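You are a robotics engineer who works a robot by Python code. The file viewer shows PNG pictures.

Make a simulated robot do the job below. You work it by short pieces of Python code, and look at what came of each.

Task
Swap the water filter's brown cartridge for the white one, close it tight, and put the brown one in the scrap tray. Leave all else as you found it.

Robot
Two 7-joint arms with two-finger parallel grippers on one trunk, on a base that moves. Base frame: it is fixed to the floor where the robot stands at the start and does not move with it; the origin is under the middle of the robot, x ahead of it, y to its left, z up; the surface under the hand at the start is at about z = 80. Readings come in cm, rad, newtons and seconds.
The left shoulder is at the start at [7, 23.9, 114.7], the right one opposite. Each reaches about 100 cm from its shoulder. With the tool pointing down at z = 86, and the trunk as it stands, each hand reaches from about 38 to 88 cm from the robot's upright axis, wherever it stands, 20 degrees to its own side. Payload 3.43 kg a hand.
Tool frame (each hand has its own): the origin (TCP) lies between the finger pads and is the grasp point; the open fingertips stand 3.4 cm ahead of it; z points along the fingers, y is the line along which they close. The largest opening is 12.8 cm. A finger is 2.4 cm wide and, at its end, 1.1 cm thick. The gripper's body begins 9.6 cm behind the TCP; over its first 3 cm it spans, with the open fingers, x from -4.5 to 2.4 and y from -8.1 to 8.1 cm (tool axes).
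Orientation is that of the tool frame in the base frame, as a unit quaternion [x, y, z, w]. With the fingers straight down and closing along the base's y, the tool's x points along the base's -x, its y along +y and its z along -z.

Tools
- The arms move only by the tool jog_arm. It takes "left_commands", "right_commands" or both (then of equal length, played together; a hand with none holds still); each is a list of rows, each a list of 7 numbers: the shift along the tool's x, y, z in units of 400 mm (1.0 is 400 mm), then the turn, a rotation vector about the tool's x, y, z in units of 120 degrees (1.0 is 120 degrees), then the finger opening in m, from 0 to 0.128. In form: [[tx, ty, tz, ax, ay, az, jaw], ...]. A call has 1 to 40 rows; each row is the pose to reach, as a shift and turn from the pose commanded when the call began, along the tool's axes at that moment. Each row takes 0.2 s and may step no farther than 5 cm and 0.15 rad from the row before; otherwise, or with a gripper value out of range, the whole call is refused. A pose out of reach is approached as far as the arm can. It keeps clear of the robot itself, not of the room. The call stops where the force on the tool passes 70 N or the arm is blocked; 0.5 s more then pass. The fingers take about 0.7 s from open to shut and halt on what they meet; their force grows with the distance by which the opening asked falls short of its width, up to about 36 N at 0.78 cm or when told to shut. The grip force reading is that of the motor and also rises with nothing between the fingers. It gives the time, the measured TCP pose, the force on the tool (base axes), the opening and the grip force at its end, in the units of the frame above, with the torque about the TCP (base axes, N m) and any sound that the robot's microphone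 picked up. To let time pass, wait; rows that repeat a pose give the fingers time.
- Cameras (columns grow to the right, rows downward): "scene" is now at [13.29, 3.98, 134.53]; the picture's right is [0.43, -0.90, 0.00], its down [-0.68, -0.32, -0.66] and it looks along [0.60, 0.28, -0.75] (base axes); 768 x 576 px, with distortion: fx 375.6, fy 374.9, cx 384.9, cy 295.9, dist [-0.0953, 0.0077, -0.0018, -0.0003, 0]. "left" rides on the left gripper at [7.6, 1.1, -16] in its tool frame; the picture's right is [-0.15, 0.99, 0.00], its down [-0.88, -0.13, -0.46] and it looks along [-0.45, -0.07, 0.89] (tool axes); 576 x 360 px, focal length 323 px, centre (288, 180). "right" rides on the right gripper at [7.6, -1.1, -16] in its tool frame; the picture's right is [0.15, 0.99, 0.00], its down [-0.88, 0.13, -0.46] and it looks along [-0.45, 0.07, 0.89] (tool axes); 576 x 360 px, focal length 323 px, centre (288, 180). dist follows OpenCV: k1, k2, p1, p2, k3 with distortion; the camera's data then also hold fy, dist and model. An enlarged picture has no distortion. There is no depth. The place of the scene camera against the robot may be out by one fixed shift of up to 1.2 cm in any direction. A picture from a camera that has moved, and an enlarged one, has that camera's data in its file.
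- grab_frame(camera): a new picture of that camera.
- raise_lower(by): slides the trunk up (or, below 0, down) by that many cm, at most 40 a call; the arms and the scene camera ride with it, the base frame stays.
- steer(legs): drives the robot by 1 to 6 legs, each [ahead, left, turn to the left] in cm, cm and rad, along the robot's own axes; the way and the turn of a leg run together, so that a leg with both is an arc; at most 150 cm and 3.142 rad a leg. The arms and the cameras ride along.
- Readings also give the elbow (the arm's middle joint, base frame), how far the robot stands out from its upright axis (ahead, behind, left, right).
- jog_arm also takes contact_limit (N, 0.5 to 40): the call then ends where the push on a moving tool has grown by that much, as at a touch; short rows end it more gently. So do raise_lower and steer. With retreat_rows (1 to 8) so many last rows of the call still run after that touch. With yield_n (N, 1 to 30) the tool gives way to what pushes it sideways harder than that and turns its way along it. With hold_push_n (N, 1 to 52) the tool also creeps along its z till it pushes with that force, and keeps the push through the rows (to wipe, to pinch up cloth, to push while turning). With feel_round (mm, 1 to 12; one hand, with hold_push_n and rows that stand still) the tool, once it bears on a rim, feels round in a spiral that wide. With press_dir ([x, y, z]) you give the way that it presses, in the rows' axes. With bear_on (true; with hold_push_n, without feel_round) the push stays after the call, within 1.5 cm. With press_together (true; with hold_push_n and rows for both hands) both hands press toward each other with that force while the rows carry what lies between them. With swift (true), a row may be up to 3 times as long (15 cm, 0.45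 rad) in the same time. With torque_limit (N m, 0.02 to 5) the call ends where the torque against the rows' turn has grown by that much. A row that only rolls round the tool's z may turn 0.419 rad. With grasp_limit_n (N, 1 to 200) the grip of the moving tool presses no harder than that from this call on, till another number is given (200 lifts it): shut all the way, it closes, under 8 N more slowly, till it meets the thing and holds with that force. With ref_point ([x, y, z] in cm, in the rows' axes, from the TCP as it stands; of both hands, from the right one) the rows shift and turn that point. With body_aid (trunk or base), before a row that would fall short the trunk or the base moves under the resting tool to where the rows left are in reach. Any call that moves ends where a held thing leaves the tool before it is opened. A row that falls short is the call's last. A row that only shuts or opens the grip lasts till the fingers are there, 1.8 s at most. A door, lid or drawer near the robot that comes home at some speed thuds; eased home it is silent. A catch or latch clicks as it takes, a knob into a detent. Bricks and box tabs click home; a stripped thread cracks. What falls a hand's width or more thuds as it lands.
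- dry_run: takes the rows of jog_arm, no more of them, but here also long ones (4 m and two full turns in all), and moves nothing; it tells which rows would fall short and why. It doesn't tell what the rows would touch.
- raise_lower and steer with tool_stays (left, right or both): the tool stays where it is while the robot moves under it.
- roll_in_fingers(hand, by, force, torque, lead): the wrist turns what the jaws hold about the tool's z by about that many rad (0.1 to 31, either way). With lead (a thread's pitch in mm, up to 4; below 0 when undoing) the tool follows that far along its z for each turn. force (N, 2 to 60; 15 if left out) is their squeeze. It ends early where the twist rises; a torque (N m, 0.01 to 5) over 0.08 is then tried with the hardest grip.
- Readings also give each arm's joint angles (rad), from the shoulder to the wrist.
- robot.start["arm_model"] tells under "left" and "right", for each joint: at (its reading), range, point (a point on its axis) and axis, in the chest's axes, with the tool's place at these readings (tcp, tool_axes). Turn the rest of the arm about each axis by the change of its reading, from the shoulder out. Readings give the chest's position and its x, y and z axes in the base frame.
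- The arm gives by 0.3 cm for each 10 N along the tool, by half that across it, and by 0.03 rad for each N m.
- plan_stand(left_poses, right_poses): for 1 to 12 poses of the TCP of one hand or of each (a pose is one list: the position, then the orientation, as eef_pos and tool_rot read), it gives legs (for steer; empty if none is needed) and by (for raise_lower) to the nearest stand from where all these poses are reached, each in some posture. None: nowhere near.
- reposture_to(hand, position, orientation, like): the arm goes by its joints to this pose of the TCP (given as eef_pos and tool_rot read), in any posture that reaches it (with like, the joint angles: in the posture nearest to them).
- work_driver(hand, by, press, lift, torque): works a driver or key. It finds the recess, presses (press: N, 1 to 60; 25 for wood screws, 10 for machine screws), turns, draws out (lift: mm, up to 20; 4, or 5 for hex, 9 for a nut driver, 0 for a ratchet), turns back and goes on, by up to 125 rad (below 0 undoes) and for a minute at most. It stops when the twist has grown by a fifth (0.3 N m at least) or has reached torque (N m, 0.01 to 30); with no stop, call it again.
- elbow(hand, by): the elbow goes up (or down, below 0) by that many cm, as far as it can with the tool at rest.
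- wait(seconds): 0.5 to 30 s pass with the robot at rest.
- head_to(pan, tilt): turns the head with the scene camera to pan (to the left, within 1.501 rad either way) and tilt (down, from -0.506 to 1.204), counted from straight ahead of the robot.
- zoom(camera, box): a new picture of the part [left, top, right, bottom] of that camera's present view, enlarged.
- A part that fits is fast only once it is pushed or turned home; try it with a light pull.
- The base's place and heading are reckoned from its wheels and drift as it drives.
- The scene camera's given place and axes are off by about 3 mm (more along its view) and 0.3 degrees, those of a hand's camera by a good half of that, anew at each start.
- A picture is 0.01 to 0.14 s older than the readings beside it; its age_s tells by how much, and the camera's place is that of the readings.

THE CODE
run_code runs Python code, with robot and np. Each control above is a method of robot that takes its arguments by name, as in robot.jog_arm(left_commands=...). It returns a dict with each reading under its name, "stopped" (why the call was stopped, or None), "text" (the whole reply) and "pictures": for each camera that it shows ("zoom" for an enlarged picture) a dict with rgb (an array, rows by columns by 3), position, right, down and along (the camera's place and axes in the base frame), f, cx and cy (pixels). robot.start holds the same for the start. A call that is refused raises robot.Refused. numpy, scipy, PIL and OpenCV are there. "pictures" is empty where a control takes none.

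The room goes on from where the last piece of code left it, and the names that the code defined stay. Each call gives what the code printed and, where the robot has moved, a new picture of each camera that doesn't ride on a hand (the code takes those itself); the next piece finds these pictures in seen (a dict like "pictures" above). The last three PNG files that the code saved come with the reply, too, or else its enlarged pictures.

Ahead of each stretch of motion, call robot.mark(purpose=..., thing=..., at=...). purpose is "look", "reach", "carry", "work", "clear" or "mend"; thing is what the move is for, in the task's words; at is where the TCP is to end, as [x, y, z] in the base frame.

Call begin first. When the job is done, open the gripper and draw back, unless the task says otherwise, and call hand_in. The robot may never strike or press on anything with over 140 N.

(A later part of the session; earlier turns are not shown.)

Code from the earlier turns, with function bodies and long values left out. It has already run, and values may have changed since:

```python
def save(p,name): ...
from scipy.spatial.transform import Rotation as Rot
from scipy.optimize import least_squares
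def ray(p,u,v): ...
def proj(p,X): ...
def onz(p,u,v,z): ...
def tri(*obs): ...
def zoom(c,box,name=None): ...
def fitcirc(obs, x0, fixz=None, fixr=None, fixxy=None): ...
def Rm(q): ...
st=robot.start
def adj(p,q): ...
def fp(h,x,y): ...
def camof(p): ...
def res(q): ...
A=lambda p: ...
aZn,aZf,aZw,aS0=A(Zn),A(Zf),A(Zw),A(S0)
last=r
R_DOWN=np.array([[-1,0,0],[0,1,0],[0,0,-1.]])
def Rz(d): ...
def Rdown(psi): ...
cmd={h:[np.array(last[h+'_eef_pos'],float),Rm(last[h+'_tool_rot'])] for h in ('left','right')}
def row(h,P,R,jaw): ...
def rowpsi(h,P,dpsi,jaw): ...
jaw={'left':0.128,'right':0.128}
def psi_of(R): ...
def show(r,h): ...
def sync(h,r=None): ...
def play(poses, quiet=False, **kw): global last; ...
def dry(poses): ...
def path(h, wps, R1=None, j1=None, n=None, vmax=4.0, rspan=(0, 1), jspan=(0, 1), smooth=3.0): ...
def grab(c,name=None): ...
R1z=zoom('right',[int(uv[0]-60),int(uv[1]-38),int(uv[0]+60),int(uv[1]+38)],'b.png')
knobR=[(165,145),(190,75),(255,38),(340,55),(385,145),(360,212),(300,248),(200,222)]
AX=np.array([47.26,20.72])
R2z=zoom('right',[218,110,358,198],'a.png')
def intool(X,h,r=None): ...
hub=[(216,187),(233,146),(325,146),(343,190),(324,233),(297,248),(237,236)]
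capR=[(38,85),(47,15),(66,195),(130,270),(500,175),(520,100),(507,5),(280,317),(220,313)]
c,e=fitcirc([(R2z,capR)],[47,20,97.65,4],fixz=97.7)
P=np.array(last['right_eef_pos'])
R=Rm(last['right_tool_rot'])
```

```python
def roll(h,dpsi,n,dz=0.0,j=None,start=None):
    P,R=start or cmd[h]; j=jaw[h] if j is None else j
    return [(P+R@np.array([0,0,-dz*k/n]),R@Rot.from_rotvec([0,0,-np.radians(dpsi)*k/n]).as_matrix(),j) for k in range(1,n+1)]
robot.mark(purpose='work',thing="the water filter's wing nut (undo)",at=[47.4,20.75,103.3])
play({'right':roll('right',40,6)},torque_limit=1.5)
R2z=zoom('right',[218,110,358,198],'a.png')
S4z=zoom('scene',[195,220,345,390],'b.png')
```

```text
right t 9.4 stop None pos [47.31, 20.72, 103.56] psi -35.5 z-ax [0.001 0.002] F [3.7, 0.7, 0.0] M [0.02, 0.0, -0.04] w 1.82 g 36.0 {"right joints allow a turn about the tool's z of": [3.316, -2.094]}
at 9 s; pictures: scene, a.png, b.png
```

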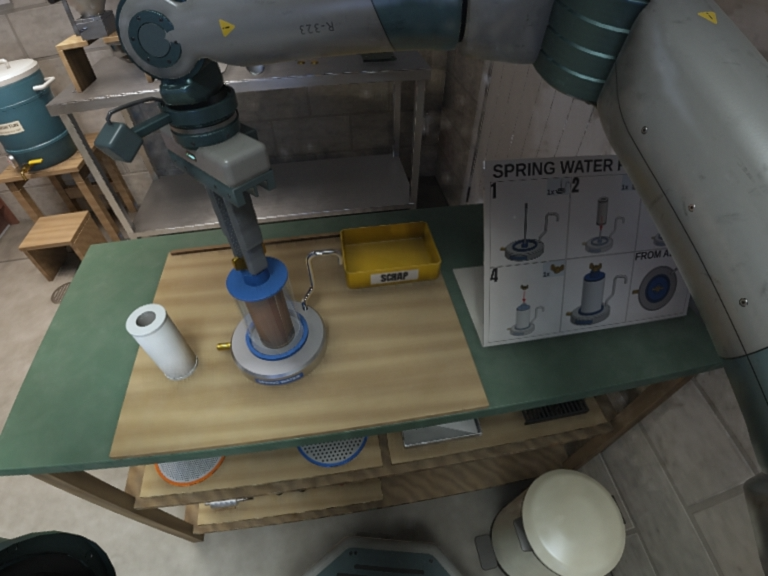

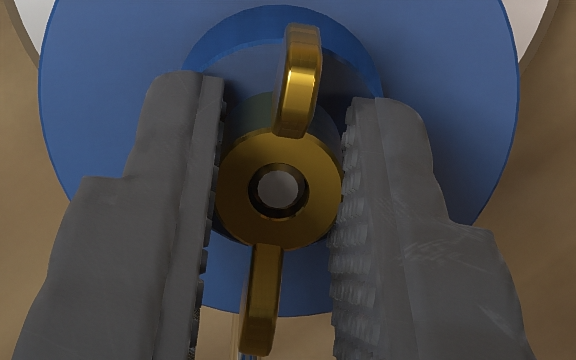

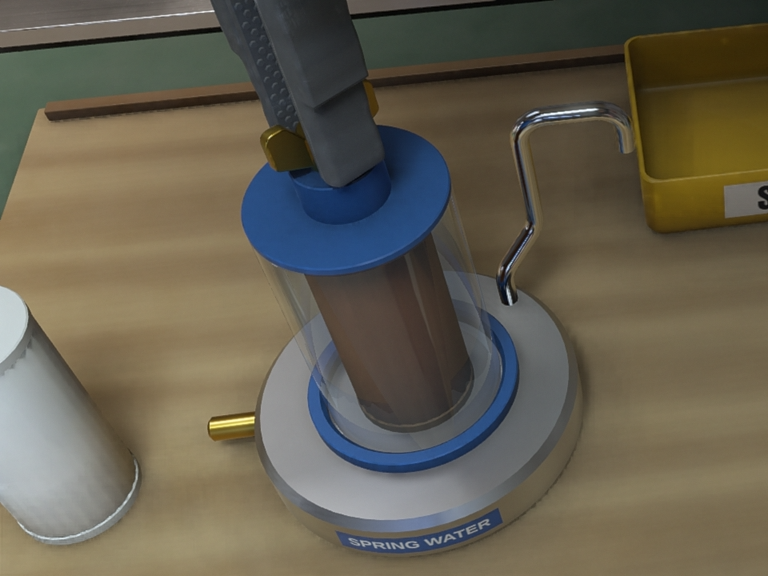

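```python
log=[]
def rec(h='right'):
    log.append((h,np.array(last[h+'_eef_pos'])-cmd[h][0],Rot.from_matrix(Rm(last[h+'_tool_rot'])@cmd[h][1].T).as_rotvec()))
rec()
turned=40
play({'right':roll('right',80,4,dz=0.04)}); turned+=80; rec()
def regrip(h,dpsi,op=0.062):
    P,R=cmd[h]
    L=[(P,R,op)]+roll(h,dpsi,int(np.ceil(abs(np.radians(dpsi))/0.41)),j=op)
    L.append((L[-1][0],L[-1][1],0.0))
    return L
play({'right':regrip('right',-180)}); rec()
R3z=zoom('right',[218,110,358,198],'a.png')
S4z=zoom('scene',[210,225,300,293],'b.png')
```

```text
right t 10.8 stop None pos [47.31, 20.72, 103.59] psi 44.8 z-ax [0.001 0.007] F [2.1, 0.2, -0.1] M [0.05, -0.01, 0.01] w 1.82 g 35.7 {"right joints allow a turn about the tool's z of": [4.712, -0.698]}
right t 14.0 stop None pos [47.28, 20.72, 103.61] psi -135.4 z-ax [0.001 0.003] F [2.3, 0.7, 0.4] M [0.0, -0.03, -0.02] w 1.82 g 36.1 {"right joints allow a turn about the tool's z of": [1.571, -3.84]}
at 14 s; pictures: scene, a.png, b.png
```

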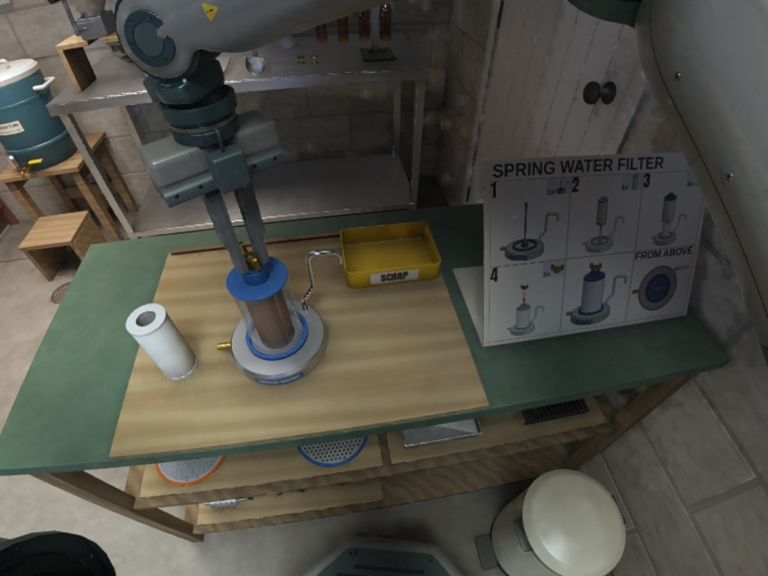

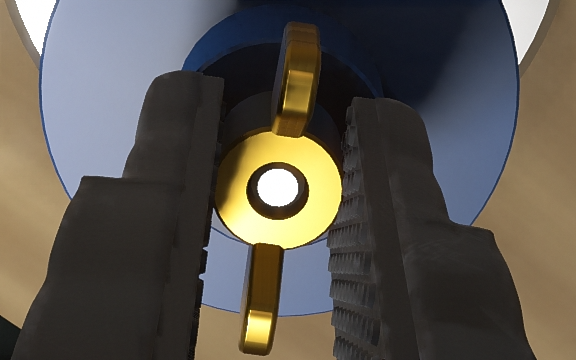

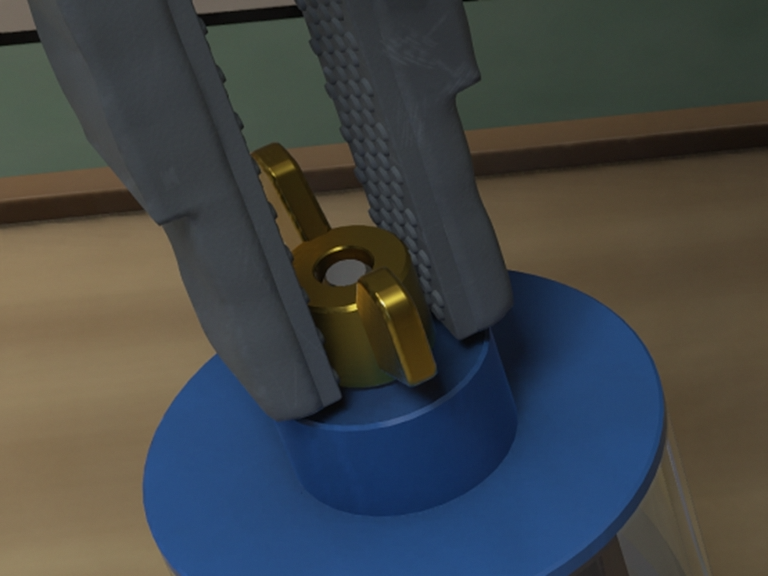

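```python
def stroke(h,dpsi,dz,dxy=(0,0),**kw):
    n=int(np.ceil(abs(np.radians(dpsi))/0.41))
    L=roll(h,dpsi,n,dz=dz,j=0.0)
    L=[(P+np.array([*dxy,0])*(k+1)/n,R,j) for k,(P,R,j) in enumerate(L)]
    return play({h:L},**kw)
def regrip(h,dpsi,dz=0,op=0.062):
    P,R=cmd[h]
    L=[(P,R,op)]+roll(h,dpsi,int(np.ceil(abs(np.radians(dpsi))/0.41)),dz=dz,j=op)
    L.append((L[-1][0],L[-1][1],0.0))
    return L
stroke('right',180,0.075+0.12,dxy=(0.03,0.01)); turned+=180; rec()
print(cmd['right'][0])
R3z=zoom('right',[218,110,358,198],'a.png')
S4z=zoom('scene',[210,225,300,293],'b.png')
```

```text
right t 16.2 stop None pos [47.44, 20.89, 103.52] psi 44.8 z-ax [0.002 0.005] F [2.3, -0.2, -2.6] M [0.05, -0.05, -0.02] w 1.82 g 35.6 {"right joints allow a turn about the tool's z of": [4.887, -0.698]}
[ 47.29   20.73  103.635]
at 16 s; pictures: scene, a.png, b.png
```

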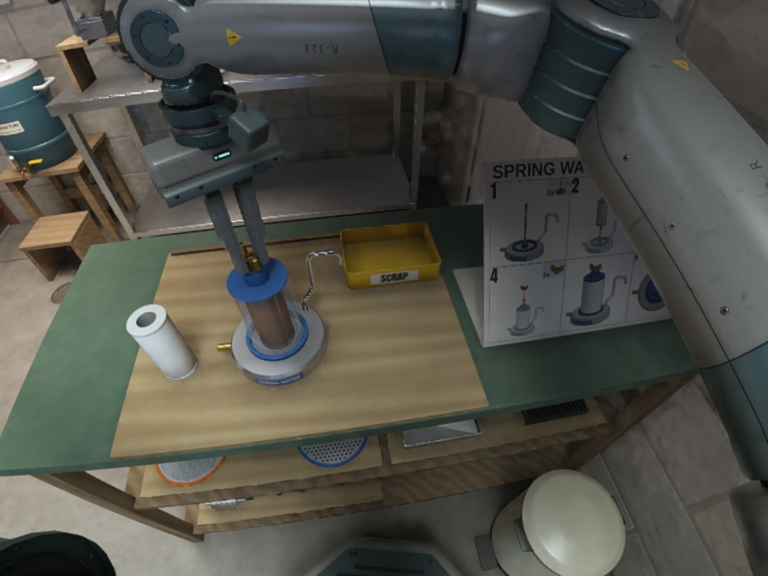

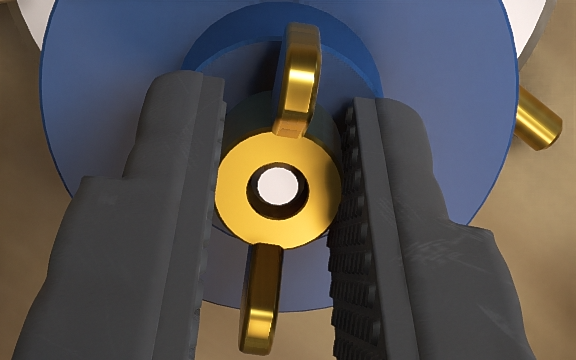

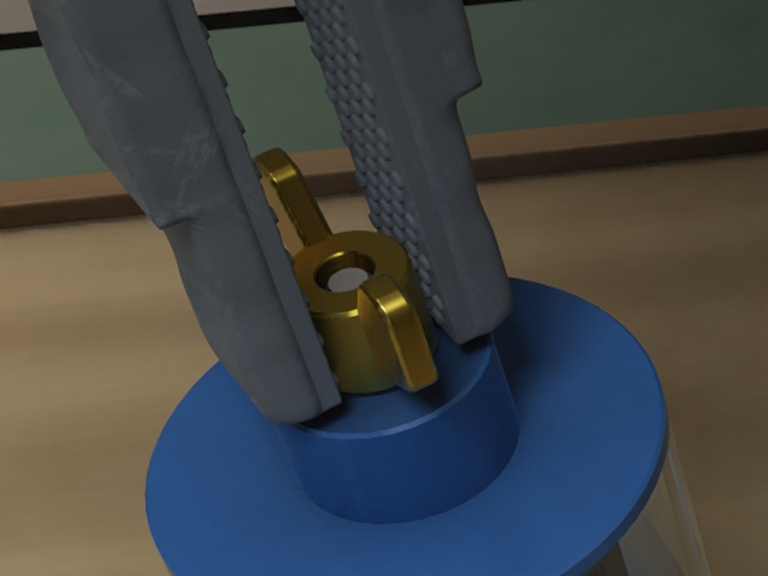

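```python
for i in range(4):
    fz=last['right_force'][2]
    play({'right':regrip('right',-180,dz=np.clip(0.032*fz,-0.2,0))}); rec()
    if last['stopped'] or abs(last['right_grip_width']-1.82)>0.1: break
    stroke('right',180,0.22,dxy=(0.03,0) if i==0 else (0,0)); turned+=180; rec()
    print(turned,cmd['right'][0])
    if last['stopped'] or last['right_force'][2]>-1.6: break
R3z=zoom('right',[218,110,358,198],'a.png')
S4z=zoom('scene',[210,225,300,293],'b.png')
```

```text
right t 19.6 stop None pos [47.43, 20.88, 103.53] psi -135.4 z-ax [0.001 0.009] F [1.1, 1.2, 0.4] M [-0.06, -0.08, -0.04] w 1.82 g 36.1 {"right joints allow a turn about the tool's z of": [1.571, -3.84]}
right t 21.8 stop None pos [47.33, 20.8, 103.59] psi 44.7 z-ax [0.001 0.003] F [-0.5, -1.6, -4.6] M [-0.03, 0.2, -0.05] w 1.82 g 35.9 {"right joints allow a turn about the tool's z of": [4.887, -0.698]}
480 [ 47.32   20.73  103.772]
right t 25.4 stop None pos [47.44, 20.81, 103.6] psi -135.3 z-ax [ 0.004 -0.   ] F [-0.6, -0.1, 0.6] M [0.04, 0.01, -0.02] w 1.82 g 35.6 {"right joints allow a turn about the tool's z of": [1.745, -3.84]}
right t 27.6 stop None pos [47.35, 20.7, 103.66] psi 44.8 z-ax [-0.002  0.004] F [-2.4, -2.2, -4.0] M [-0.01, 0.17, -0.04] w 1.82 g 36.0 {"right joints allow a turn about the tool's z of": [5.061, -0.698]}
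660 [ 47.32   20.73  103.845]
right t 31.2 stop None pos [47.4, 20.75, 103.69] psi -135.3 z-ax [0.004 0.006] F [-1.4, -0.5, -0.1] M [0.04, -0.01, 0.0] w 1.82 g 35.8 {"right joints allow a turn about the tool's z of": [1.92, -3.84]}
right t 33.4 stop None pos [47.38, 20.88, 103.8] psi 44.7 z-ax [0.001 0.007] F [-0.6, -0.2, -2.6] M [-0.02, 0.16, -0.04] w 1.82 g 35.8 {"right joints allow a turn about the tool's z of": [5.236, -0.698]}
840 [ 47.32   20.73  103.937]
right t 36.6 stop None pos [47.5, 20.81, 103.85] psi -135.4 z-ax [0.006 0.002] F [2.6, -0.3, 0.5] M [0.02, -0.04, 0.0] w 1.82 g 36.1 {"right joints allow a turn about the tool's z of": [2.094, -3.84]}
right t 38.8 stop None pos [47.38, 20.71, 103.74] psi 45.1 z-ax [0.003 0.003] F [-1.6, -1.8, -6.0] M [-0.07, 0.16, -0.03] w 1.82 g 36.1 {"right joints allow a turn about the tool's z of": [5.236, -0.698]}
1020 [ 47.32   20.73  104.073]
at 39 s; pictures: scene, a.png, b.png
```

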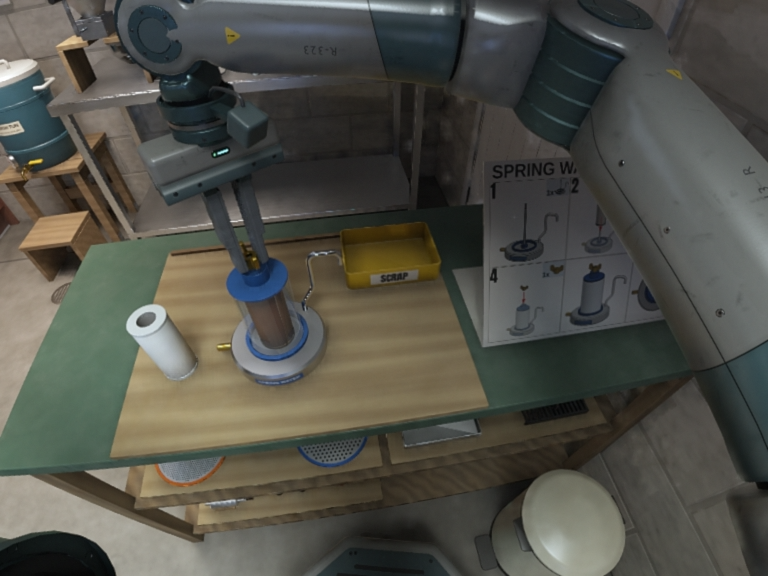

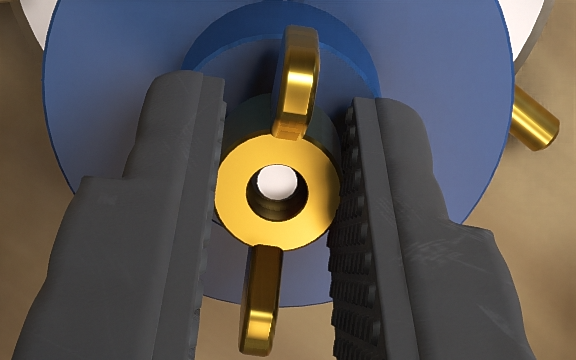

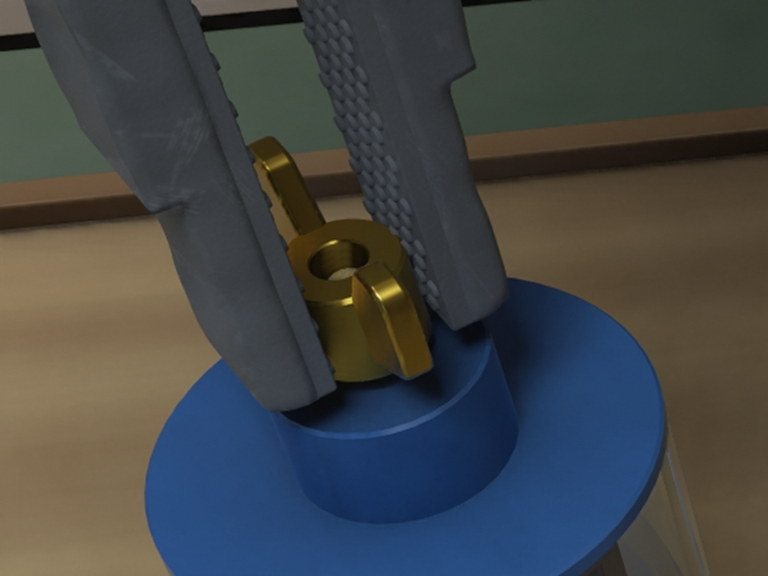

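```python
def undo(n):
    global turned
    for i in range(n):
        zt=103.4+0.13*turned/360
        play({'right':regrip('right',-180,dz=zt-cmd['right'][0][2])},quiet=True); rec()
        f0=last['right_force']
        if last['stopped'] or abs(last['right_grip_width']-1.82)>0.1: show(last,'right'); break
        stroke('right',180,0.21,quiet=True); turned+=180; rec()
        print(turned,cmd['right'][0][2].round(2),last['right_eef_pos'],f0,last['right_force'],last['right_moment'],last['right_elbow'])
        if last['stopped'] or last['right_force'][2]>-1.6: break
undo(6)
R3z=zoom('right',[218,110,358,198],'a.png')
S4z=zoom('scene',[210,225,300,293],'b.png')
```

```text
1200 103.98 [47.32, 20.83, 103.9] [-0.2, -0.2, 0.6] [-1.0, -1.0, -2.9] [0.0, 0.15, -0.06] [47.16, -13.33, 124.76]
1380 104.04 [47.42, 20.75, 103.98] [0.5, -1.3, 0.0] [-0.4, 0.7, -2.1] [-0.01, 0.14, -0.04] [47.55, -13.45, 124.91]
1560 104.11 [47.42, 20.84, 104.13] [0.1, -0.3, -0.3] [0.9, -0.8, -0.5] [0.04, 0.02, 0.03] [47.45, -13.22, 124.77]
at 56 s; pictures: scene, a.png, b.png
```

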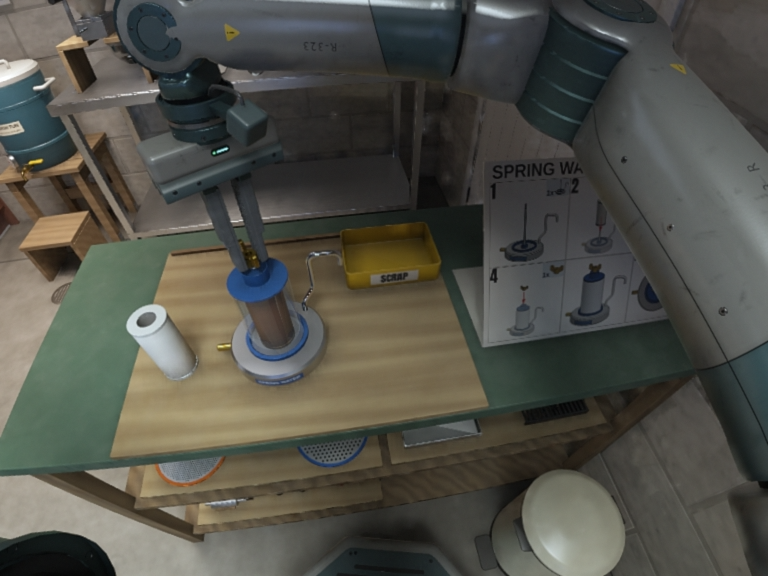

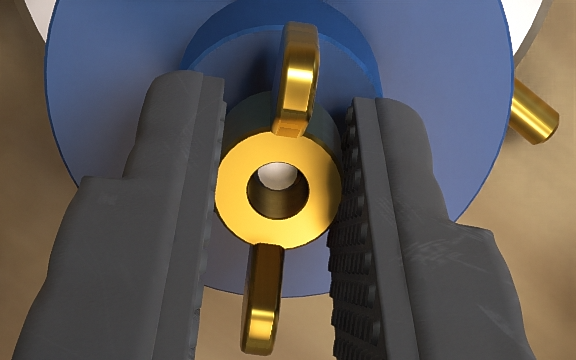

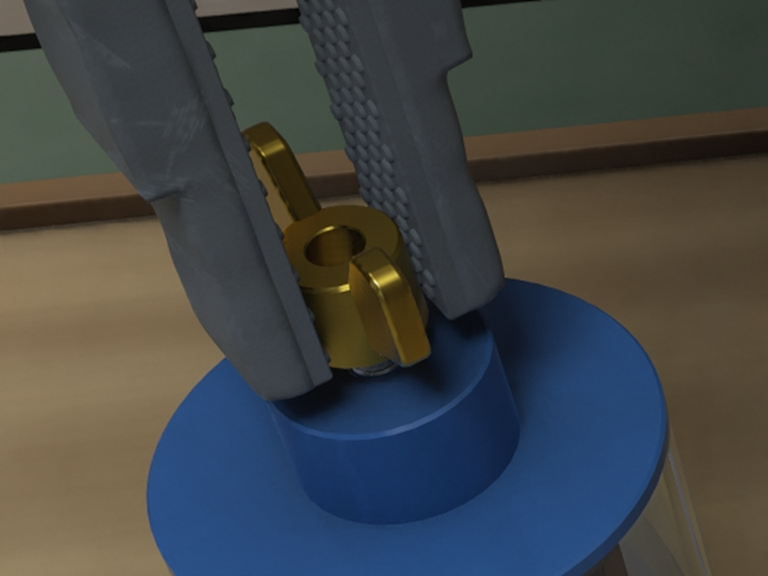

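```python
NUT_FREE=[cmd['right'][0].copy(),cmd['right'][1].copy()]
print(NUT_FREE)
print(np.mean([l[1] for l in log],0),np.mean([l[2] for l in log],0))
robot.mark(purpose='carry',thing="the water filter's wing nut",at=[47.35,20.75,106.3])
play({'right':path('right',[cmd['right'][0]+[0,0,2.2]],n=4)},contact_limit=6)
R3z=zoom('right',[218,110,358,198],'a.png')
S5z=zoom('scene',[210,225,300,293],'b.png')
```

```text
[array([ 47.32 ,  20.73 , 104.108]), array([[-0.71 , -0.705, -0.   ],
       [-0.705,  0.71 , -0.   ],
       [-0.   ,  0.   , -1.   ]])]
[ 0.073  0.067 -0.032] [ 0.004 -0.002 -0.002]
right t 57.2 stop None pos [47.41, 20.76, 106.26] psi 44.7 z-ax [0.003 0.003] F [-0.3, 0.0, -0.7] M [-0.01, -0.03, -0.01] w 1.82 g 35.7 {"right joints allow a turn about the tool's z of": [4.887, -0.698]}
at 57 s; pictures: scene, a.png, b.png
```

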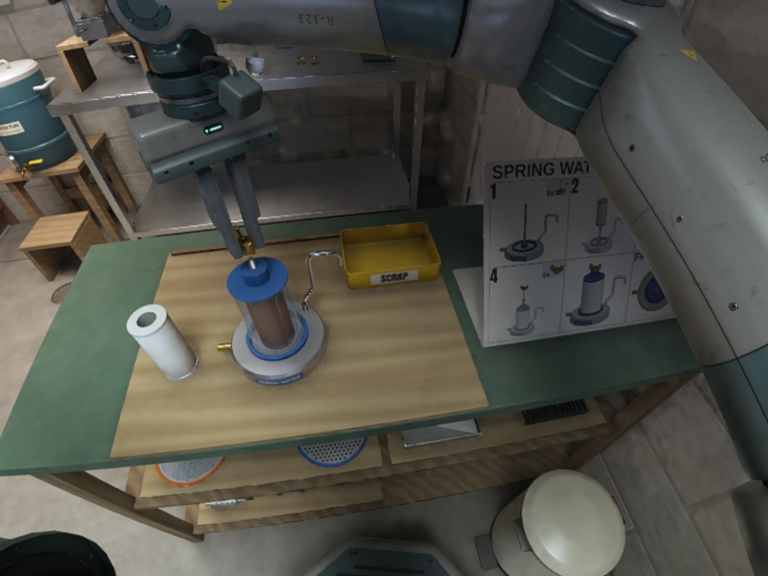

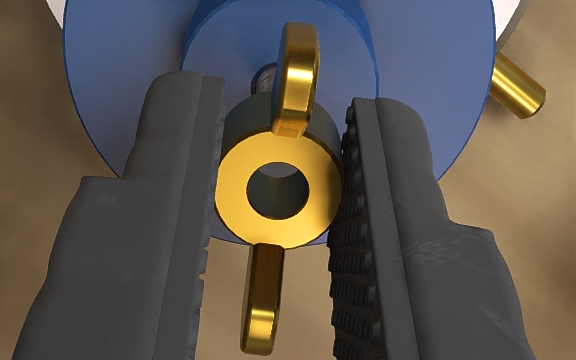

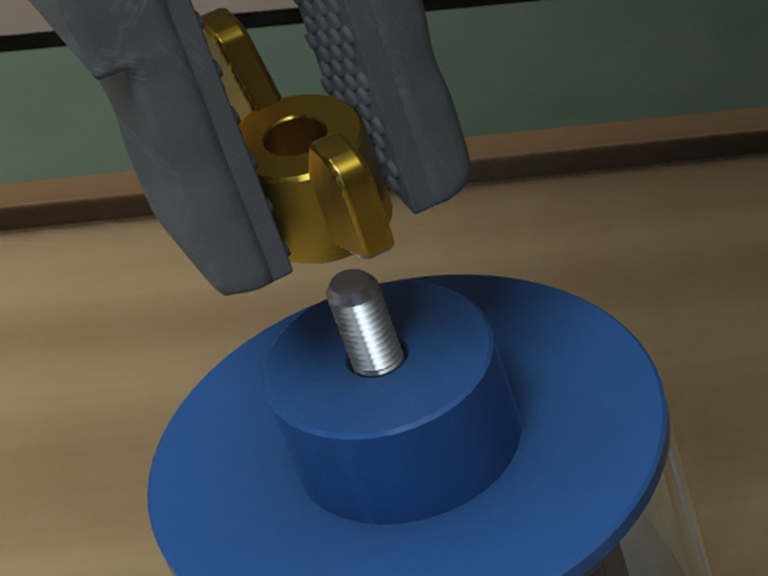

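```python
cmd['left']=[np.array([48.68,56.29,121.6]),R_DOWN.copy()]
print(last['left_eef_pos'],last['left_tool_rot'])
PARK=[42,-24,112]
pl={'right':path('right',[[47.2,19.5,109],PARK],Rz(-60)@cmd['right'][1],smooth=3)}
t=dry(pl);print(len(pl['right']),t)
assert t.startswith('every')
robot.mark(purpose='carry',thing="the water filter's wing nut",at=PARK)
play(pl)
H=[47.38,20.8]
for psi in (0,-30):
    print(psi,dry({'left':[(np.array(p),Rdown(psi),0.06) for p in ([*H,107],[*H,101.3],[*H,110],[*H,120.5],[57,40,120.5],[57,40,98.3],[57,40,105],[*H,106],[*H,95],[*H,115],[68.6,5.5,115],[68.6,5.5,92],[68.6,5.5,106],[41.8,36.4,106],[41.8,36.4,92],[41.8,36.4,115])]}))
```

```text
[48.69, 56.31, 121.62] [-0.001, 1.0, 0.0, -0.001]
15 every row is in reach
right t 60.7 stop None pos [41.93, -24.05, 111.69] psi -15.3 z-ax [0.006 0.003] F [-0.6, 0.4, -1.0] M [0.01, -0.02, 0.0] w 1.82 g 36.4 {"right joints allow a turn about the tool's z of": [4.887, -1.571]}
0 left hand would fall short: row 11, 12, 13, 14 (row 11: joint 2 at its end (1 is at the shoulder); short by 16.4 cm and 0.0 rad; another posture of the arm reaches the last pose; with body_aid the robot looks for a place from which the rows are in reach)
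-30 left hand would fall short: row 11, 12, 13, 14 (row 11: joint 2 at its end (1 is at the shoulder); short by 16.4 cm and 0.0 rad; another posture of the arm reaches the last pose; with body_aid the robot looks for a place from which the rows are in reach)
at 61 s; pictures: scene
```

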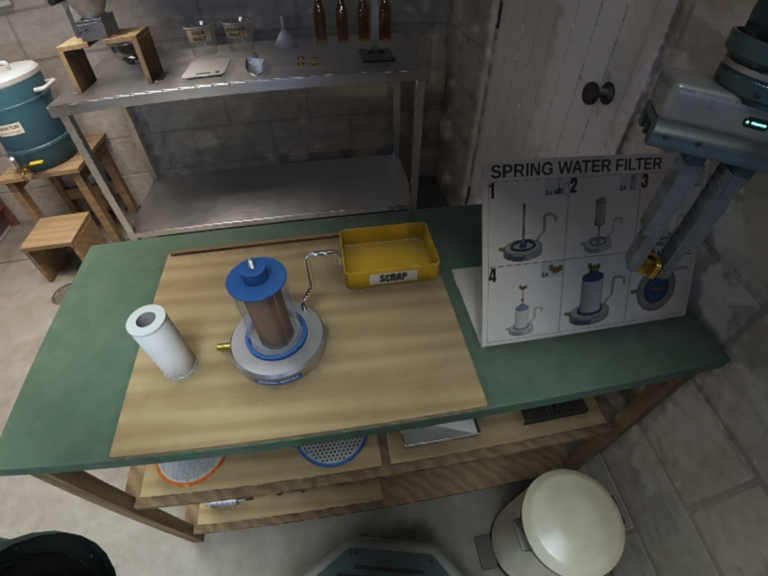

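```python
AM=st['arm_model']
def fk(h,q,r=None):
    r=r or last; m=AM[h]; R=np.eye(3);t=np.zeros(3);pts=[]
    for i in range(7):
        p=np.array(m['point'][i]);a=np.array(m['axis'][i]);a=a/np.linalg.norm(a)
        pts.append(R@p+t)
        Ri=Rot.from_rotvec(a*(q[i]-m['at'][i])).as_matrix()
        t=t+R@(p-Ri@p);R=R@Ri
    C=np.array(r['chest axes']).T;c=np.array(r['chest position'])
    return C@(R@np.array(m['tcp'])+t)+c, C@R@np.array(m['tool_axes']).T,[C@p+c for p in pts]
def ik(h,P,R,q0,w=0.02):
    lo,hi=np.array(AM[h]['range']).T
    def f(q):
        p,RR,_=fk(h,q);return np.r_[(p-P),30*Rot.from_matrix(RR@R.T).as_rotvec(),w*(q-q0)]
    s=least_squares(f,np.clip(q0,lo+.03,hi-.03),bounds=(lo+.02,hi-.02));return s.x,np.linalg.norm(s.fun[:6])
ql=np.array(last['left_joint angles']);print(fk('left',ql)[0],last['chest position'])
for q0 in ([2.2,0.6,-1.9,1.6,2.1,-1.6,0.9],[2.2,0.8,-2.1,1.8,2.0,-1.6,0.9],[1.9,0.8,-1.7,1.8,1.7,-1.6,0.9],[2.2,0.6,-1.9,1.6,-1.0,1.6,-2.2]):
    q,e=ik('left',np.array([47.4,22,112]),Rdown(0),np.array(q0));print(q,round(e,3),fk('left',q)[2][3])
    for s_ in (.25,.5,.75):
        p,R,pts=fk('left',ql+(q-ql)*s_);print('   ',p,R[:,2],pts[3])
    qq=q
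    for p in ([*H,101.3],[*H,120.5],[57,40,120.5],[57,40,98.3],[*H,95],[*H,115],[68.6,5.5,115],[68.6,5.5,92],[41.8,36.4,92]):
        qq,e=ik('left',np.array(p),Rdown(0),qq);print('      ',p,qq,round(e,2))
```

```text
[ 48.314  56.006 121.794] [0.45, 0.06, 114.53]
[ 2.303  0.79  -1.908  2.064  2.108 -1.525  1.174] 0.0 [ 31.793  51.999 135.472]
    [ 40.989  60.454 111.054] [ 0.102 -0.31  -0.945] [  5.849  65.366 125.221]
    [ 46.385  47.246 103.634] [ 0.043 -0.549 -0.835] [ 13.549  66.206 113.628]
    [ 49.88   29.399 106.87 ] [-0.093 -0.45  -0.888] [ 27.812  61.238 117.601]
       [47.38, 20.8, 101.3] [ 2.143  0.778 -1.988  2.187  1.904 -1.351  1.286] 0.0
       [47.38, 20.8, 120.5] [ 2.382  0.73  -1.822  1.91   2.23  -1.67   1.137] 0.0
       [57, 40, 120.5] [ 2.323  0.905 -1.923  1.521  2.011 -1.847  0.596] 0.0
       [57, 40, 98.3] [ 2.047  1.038 -2.035  1.804  1.791 -1.473  0.699] 0.0
       [47.38, 20.8, 95] [ 1.996  0.786 -1.99   2.221  1.748 -1.307  1.349] 0.0
       [47.38, 20.8, 115] [ 2.274  0.766 -1.796  2.014  2.138 -1.61   1.202] 0.0
       [68.6, 5.5, 115] [ 2.062  0.202 -1.821  1.114  2.065 -1.661  0.873] 0.0
       [68.6, 5.5, 92] [ 1.795  0.256 -1.94   1.342  1.862 -1.325  1.009] 0.0
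       [41.8, 36.4, 92] [ 1.948  1.264 -1.983  2.335  1.618 -1.457  1.044] 0.0
[ 2.35   0.777 -1.973  2.064  2.126 -1.487  1.151] 0.0 [ 31.134  51.627 136.707]
    [ 41.103  60.401 110.816] [ 0.108 -0.319 -0.942] [  5.792  65.412 125.032]
    [ 46.789  46.651 103.506] [ 0.046 -0.563 -0.825] [ 13.846  66.158 113.549]
    [ 50.049  28.604 106.943] [-0.096 -0.458 -0.884] [ 28.108  61.016 118.242]
       [47.38, 20.8, 101.3] [ 2.191  0.762 -2.052  2.187  1.922 -1.307  1.27 ] 0.0
       [47.38, 20.8, 120.5] [ 2.425  0.72  -1.883  1.91   2.249 -1.637  1.111] 0.0
       [57, 40, 120.5] [ 2.362  0.895 -1.988  1.521  2.036 -1.818  0.581] 0.0
       [57, 40, 98.3] [ 2.09   1.026 -2.099  1.804  1.81  -1.442  0.692] 0.0
       [47.38, 20.8, 95] [ 2.038  0.771 -2.046  2.221  1.761 -1.267  1.341] 0.0
       [47.38, 20.8, 115] [ 2.314  0.758 -1.85   2.014  2.153 -1.58   1.182] 0.0
       [68.6, 5.5, 115] [ 2.081  0.197 -1.861  1.114  2.097 -1.64   0.862] 0.0
       [68.6, 5.5, 92] [ 1.817  0.247 -1.98   1.342  1.895 -1.297  1.   ] 0.0
       [41.8, 36.4, 92] [ 1.99   1.258 -2.033  2.335  1.621 -1.44   1.043] 0.0
[ 2.096  0.819 -1.632  2.064  2.042 -1.683  1.261] 0.0 [ 34.487  52.811 130.357]
    [ 40.641  60.476 111.836] [ 0.075 -0.28  -0.957] [  6.243  65.233 125.763]
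    [ 44.878  49.135 104.113] [ 0.021 -0.499 -0.866] [ 12.797  66.318 113.759]
    [ 49.065  32.173 106.515] [-0.095 -0.418 -0.904] [ 27.023  61.78  115.046]
       [47.38, 20.8, 101.3] [ 1.933  0.821 -1.716  2.187  1.843 -1.529  1.343] 0.0
       [47.38, 20.8, 120.5] [ 2.196  0.747 -1.563  1.91   2.161 -1.809  1.239] 0.0
       [57, 40, 120.5] [ 2.152  0.928 -1.648  1.521  1.916 -1.97   0.65 ] 0.0
       [57, 40, 98.3] [ 1.855  1.071 -1.765  1.804  1.717 -1.595  0.722] 0.0
       [47.38, 20.8, 95] [ 1.812  0.826 -1.752  2.221  1.7   -1.469  1.374] 0.0
       [47.38, 20.8, 115] [ 2.106  0.779 -1.57   2.014  2.083 -1.739  1.279] 0.0
       [68.6, 5.5, 115] [ 1.982  0.216 -1.654  1.114  1.933 -1.751  0.915] 0.0
       [68.6, 5.5, 92] [ 1.701  0.283 -1.771  1.342  1.732 -1.44   1.036] 0.0
       [41.8, 36.4, 92] [ 1.782  1.28  -1.786  2.335  1.607 -1.519  1.047] 0.0
[ 2.302  0.79  -1.906  2.064 -1.034  1.526 -1.967] 0.0 [ 31.813  52.003 135.443]
    [ 56.565  75.798 120.37 ] [ 0.762  0.341 -0.551] [  5.852  65.365 125.224]
    [ 67.834  55.615 128.959] [ 0.952 -0.195  0.238] [ 13.545  66.207 113.628]
    [ 54.54   16.577 127.217] [ 0.104 -0.994 -0.026] [ 27.809  61.241 117.585]
       [47.38, 20.8, 101.3] [ 2.141  0.779 -1.986  2.187 -1.238  1.352 -1.855] 0.0
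       [47.38, 20.8, 120.5] [ 2.381  0.73  -1.821  1.91  -0.912  1.671 -2.004] 0.0
       [57, 40, 120.5] [ 2.322  0.905 -1.921  1.521 -1.131  1.848 -2.545] 0.0
       [57, 40, 98.3] [ 2.045  1.038 -2.033  1.804 -1.351  1.473 -2.442] 0.0
       [47.38, 20.8, 95] [ 1.995  0.786 -1.989  2.221 -1.394  1.308 -1.792] 0.0
       [47.38, 20.8, 115] [ 2.273  0.766 -1.795  2.014 -1.004  1.611 -1.939] 0.0
       [68.6, 5.5, 115] [ 2.062  0.202 -1.82   1.114 -1.078  1.661 -2.268] 0.0
       [68.6, 5.5, 92] [ 1.794  0.256 -1.939  1.342 -1.28   1.325 -2.132] 0.0
       [41.8, 36.4, 92] [ 1.947  1.264 -1.981  2.334 -1.523  1.457 -2.097] 0.0
at 61 s; pictures: none, as the robot has not moved
```

```python
tg=[47.4,24,116]
q,e=ik('left',np.array(tg),Rdown(0),np.array([2.3,0.79,-1.95,2.0,2.1,-1.55,1.15]));print(q,e)
robot.mark(purpose='reach',thing="the water filter's housing",at=[47.38,20.8,101.35])
last=robot.reposture_to(hand='left',position=tg,orientation=[0,1,0,0],like=[float(x) for x in q])
show(last,'left');print(last['left_joint angles'],last['chest position'])
cmd['left']=[np.array(tg,float),R_DOWN.copy()]
if not last['stopped']:
    play({'left':path('left',[[*H,111],[*H,106]],j1=0.056)});rec('left')
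L1=grab('left','a.png')
uv=proj(L1,[*H,99.7])[0];print(uv)
L1z=zoom('left',[int(uv[0]-85),int(uv[1]-56),int(uv[0]+85),int(uv[1]+50)],'b.png')
```

```text
[ 2.368  0.814 -1.902  1.999  2.163 -1.607  1.104] 1.809363998952825e-06
left t 68.9 stop None pos [47.39, 24.04, 115.89] psi -0.1 z-ax [-0.004 -0.002] F [-0.3, 0.7, -0.1] M [0.0, -0.01, 0.01] w 12.81 g 0.0 {}
[2.318, 0.826, -1.826, 2.011, 2.149, -1.644, 1.138] [0.36, 0.02, 114.66]
left t 70.3 stop None pos [47.48, 20.74, 105.91] psi -0.1 z-ax [-0.002  0.   ] F [0.0, -0.2, -0.4] M [0.03, -0.04, -0.02] w 5.58 g 0.1 {"left joints allow a turn about the tool's z of": [4.363, -1.92]}
[288.191 132.604]
at 70 s; pictures: scene, a.png, b.png
```

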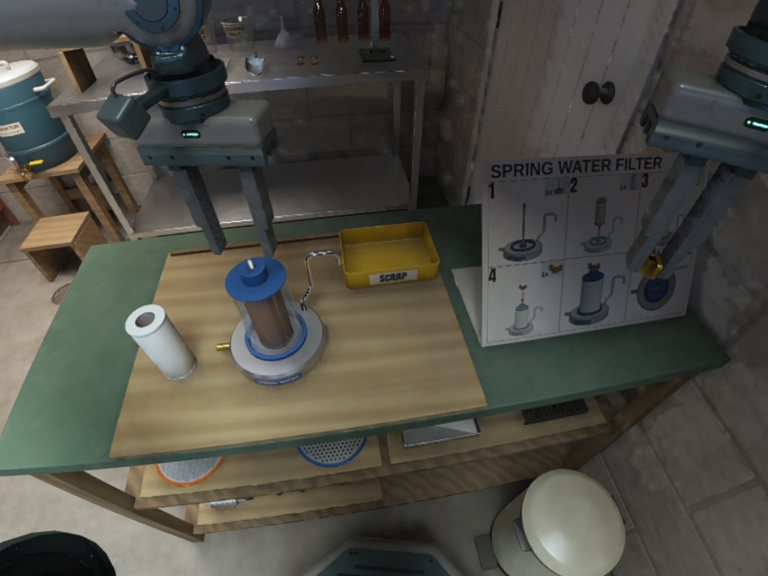

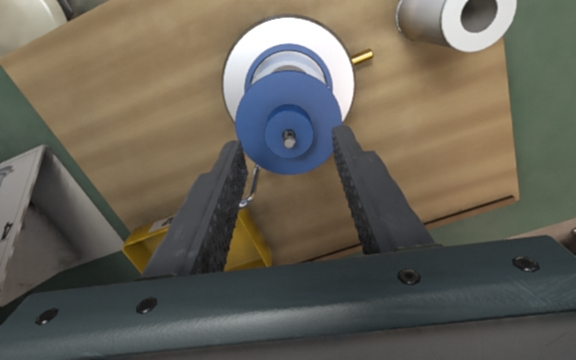

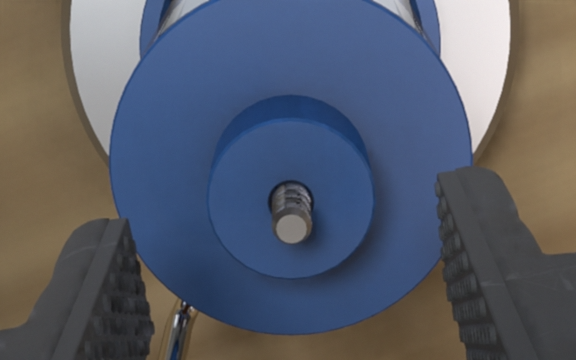

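```python
kn=[(207,198),(230,142),(290,118),(350,142),(374,198),(350,254),(292,279),(232,255)]
c,e=fitcirc([(L1z,kn)],[47,20,99.7,2],fixz=99.7);print(c,e,intool(c,'left'))
cp=[(110,160),(130,80),(200,8),(380,8),(450,80),(472,155),(420,283),(292,335),(180,298)]
c,e=fitcirc([(L1z,cp)],[47,20,97.7,4],fixz=97.7);print(c,e,intool(c,'left'))
print('rod',onz(L1z,291,229,101.25))
P=np.array(last['left_eef_pos']);R=Rm(last['left_tool_rot'])
for s_ in (-1,1): print(proj(L1z,[P+R@np.array([1.2,s_*y,3.4]) for y in (2.79,3.89)]))
print('white',onz(L1,479,13,93.65))
```

```text
[47.58 20.81 99.7   1.78] 0.01 [-0.11  0.07  6.21]
[47.61 20.81 97.7   4.13] 0.013 [-0.15  0.07  8.21]
rod [ 47.633  20.811 101.25 ]
[[128.609 206.065]
 [ 70.967 214.215]]
[[427.533 163.801]
 [487.779 155.283]]
white [41.989 36.596 93.65 ]
at 70 s; pictures: none, as the robot has not moved
```

```python
HL=np.array([47.30,20.80])
play({'left':path('left',[[*HL,101.45]],j1=0.05,n=5)},contact_limit=6);rec('left')
if not last['stopped']:
    play({'left':[(*cmd['left'],0.0)]});rec('left')
BOX=[198,100,378,212]
L2z=zoom('left',BOX,'a.png')
S6z=zoom('scene',[195,220,345,390],'b.png')
```

```text
left t 72.6 stop None pos [47.35, 20.79, 101.55] psi -0.1 z-ax [-0.004  0.   ] F [-0.5, -0.2, -0.5] M [-0.01, -0.01, -0.03] w 4.96 g 0.1 {"left joints allow a turn about the tool's z of": [4.363, -1.92]}
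left t 73.1 stop None pos [47.36, 20.74, 101.52] psi -0.2 z-ax [-0.004  0.004] F [-0.8, -1.1, 0.6] M [0.01, -0.04, -0.03] w 3.4 g 36.3 {'left_mean force': [0.14, -0.36, 0.26], 'right_mean force': [0.1, 0.31, -0.48], "left joints allow a turn about the tool's z of": [4.363, -1.92]}
at 73 s; pictures: scene, a.png, b.png
```

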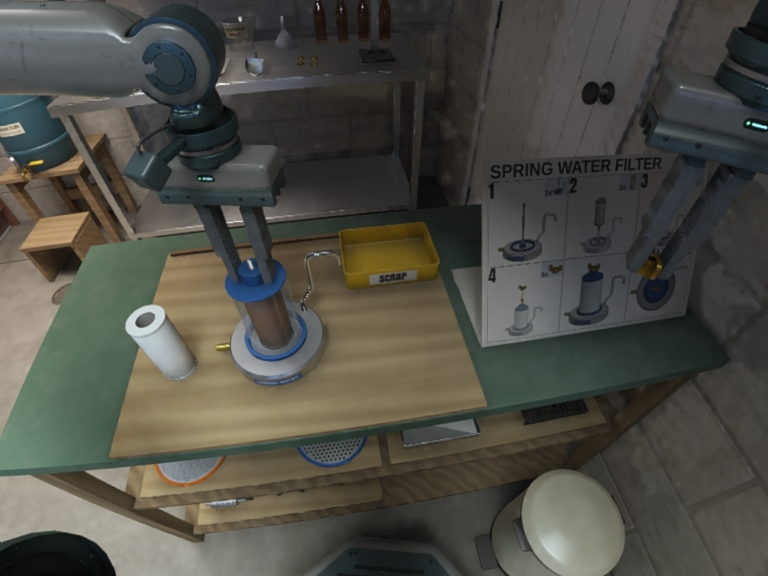

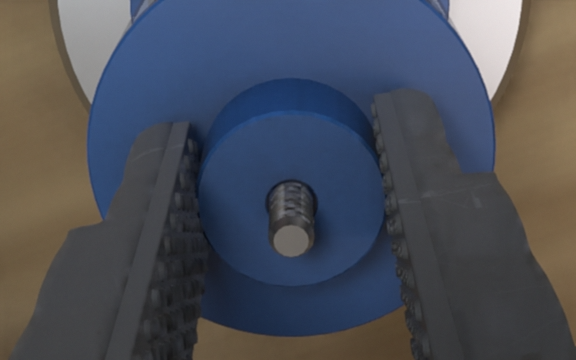

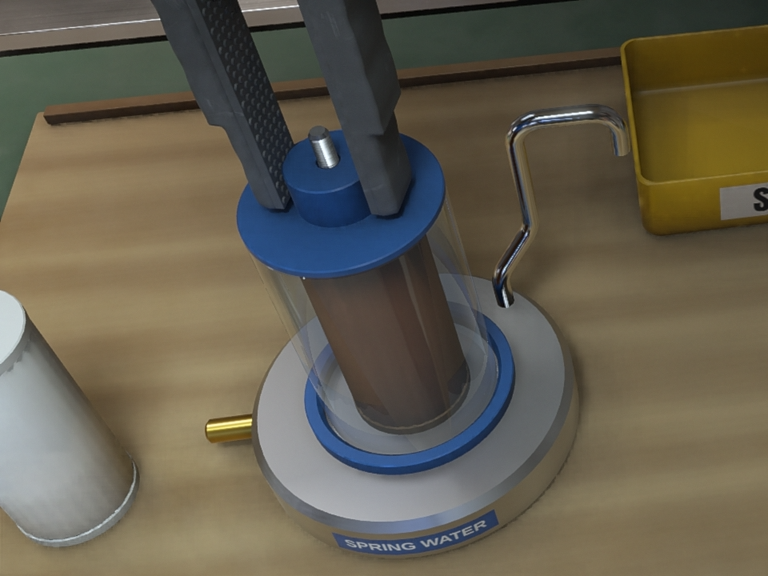

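```python
HOUS=[cmd['left'][0].copy(),cmd['left'][1].copy()]
SPOT=np.array([57.0,39.0])
robot.mark(purpose='carry',thing="the water filter's housing",at=[*SPOT,98.5])
play({'left':path('left',[[*HL,104.5]],n=5)},contact_limit=12);rec('left')
if not last['stopped'] and np.linalg.norm(last['left_force'])<6:
    play({'left':path('left',[[*HL,120.6]],vmax=2.2)});rec('left')
L3z=zoom('left',BOX,'a.png')
S7z=zoom('scene',[130,100,370,390],'b.png')
```

```text
left t 75.0 stop None pos [47.3, 20.85, 104.57] psi -0.1 z-ax [-0.006  0.002] F [-0.4, 0.6, -1.5] M [-0.02, 0.01, 0.03] w 3.4 g 36.3 {"left joints allow a turn about the tool's z of": [4.363, -1.92]}
left t 77.3 stop None pos [47.41, 20.67, 120.66] psi -0.1 z-ax [-0.006  0.002] F [-1.0, -1.0, -1.3] M [-0.02, 0.04, 0.0] w 3.4 g 36.3 {"left joints allow a turn about the tool's z of": [4.363, -2.269]}
at 77 s; pictures: scene, a.png, b.png
```

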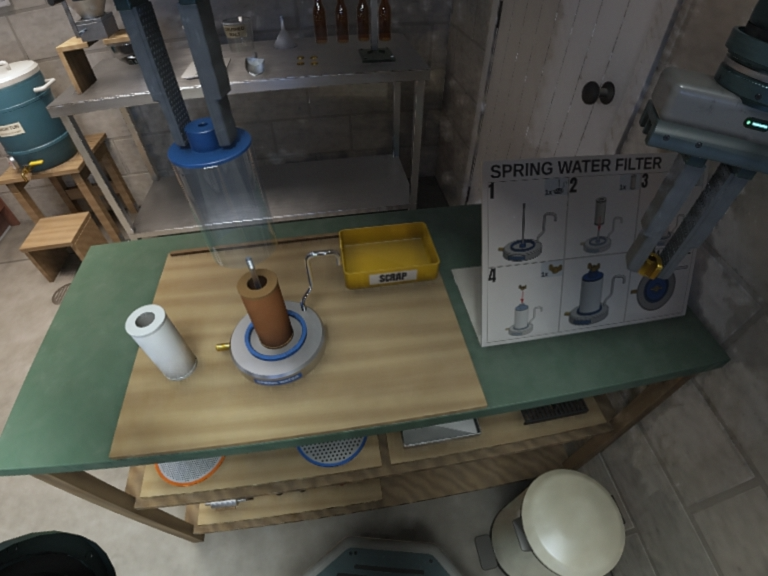

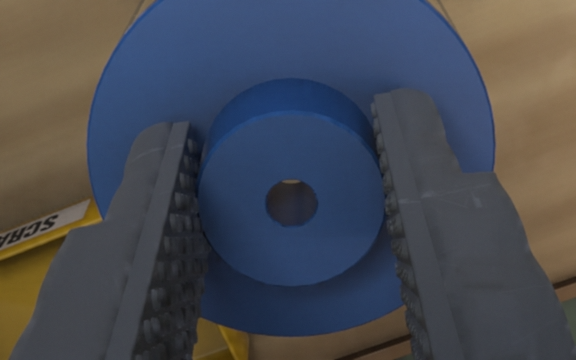

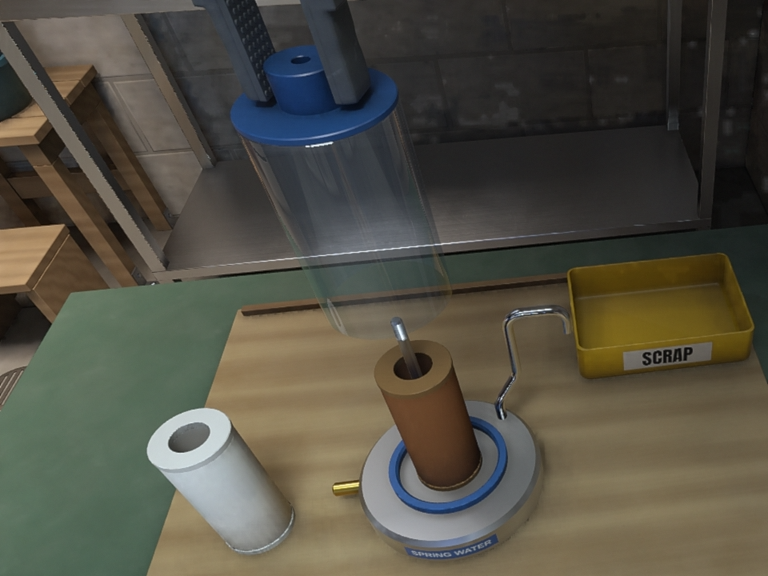

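```python
print(fitcirc([(A(S7z),[(327,316),(345,334),(380,339),(425,328),(450,295)])],[47,20,103,4],fixxy=[47.37,20.78]))
pl={'left':path('left',[[*SPOT,119],[*SPOT,100.5]],smooth=9,vmax=3.5)}
t=dry(pl);print(len(pl['left']),t);assert t.startswith('every')
play(pl);rec('left')
play({'left':path('left',[[*SPOT,98.45]],n=5)},contact_limit=12);rec('left')
print(cmd['left'][0])
L3z=zoom('left',BOX,'a.png')
S7z=zoom('scene',[110,190,350,390],'b.png')
```

```text
(array([ 47.37,  20.78, 103.15,   3.96]), 0.101)
14 every row is in reach
left t 80.9 stop None pos [57.07, 38.95, 100.39] psi -0.1 z-ax [-0.006 -0.002] F [-0.5, 0.3, -1.3] M [0.02, -0.05, 0.02] w 3.4 g 35.8 {"left joints allow a turn about the tool's z of": [3.665, -2.269]}
left t 82.2 stop None pos [57.01, 39.06, 98.56] psi -0.1 z-ax [-0.006 -0.002] F [0.0, 0.1, -1.5] M [-0.01, -0.03, -0.03] w 3.4 g 36.5 {"left joints allow a turn about the tool's z of": [3.665, -2.269]}
[57.   39.   98.45]
at 82 s; pictures: scene, a.png, b.png
```

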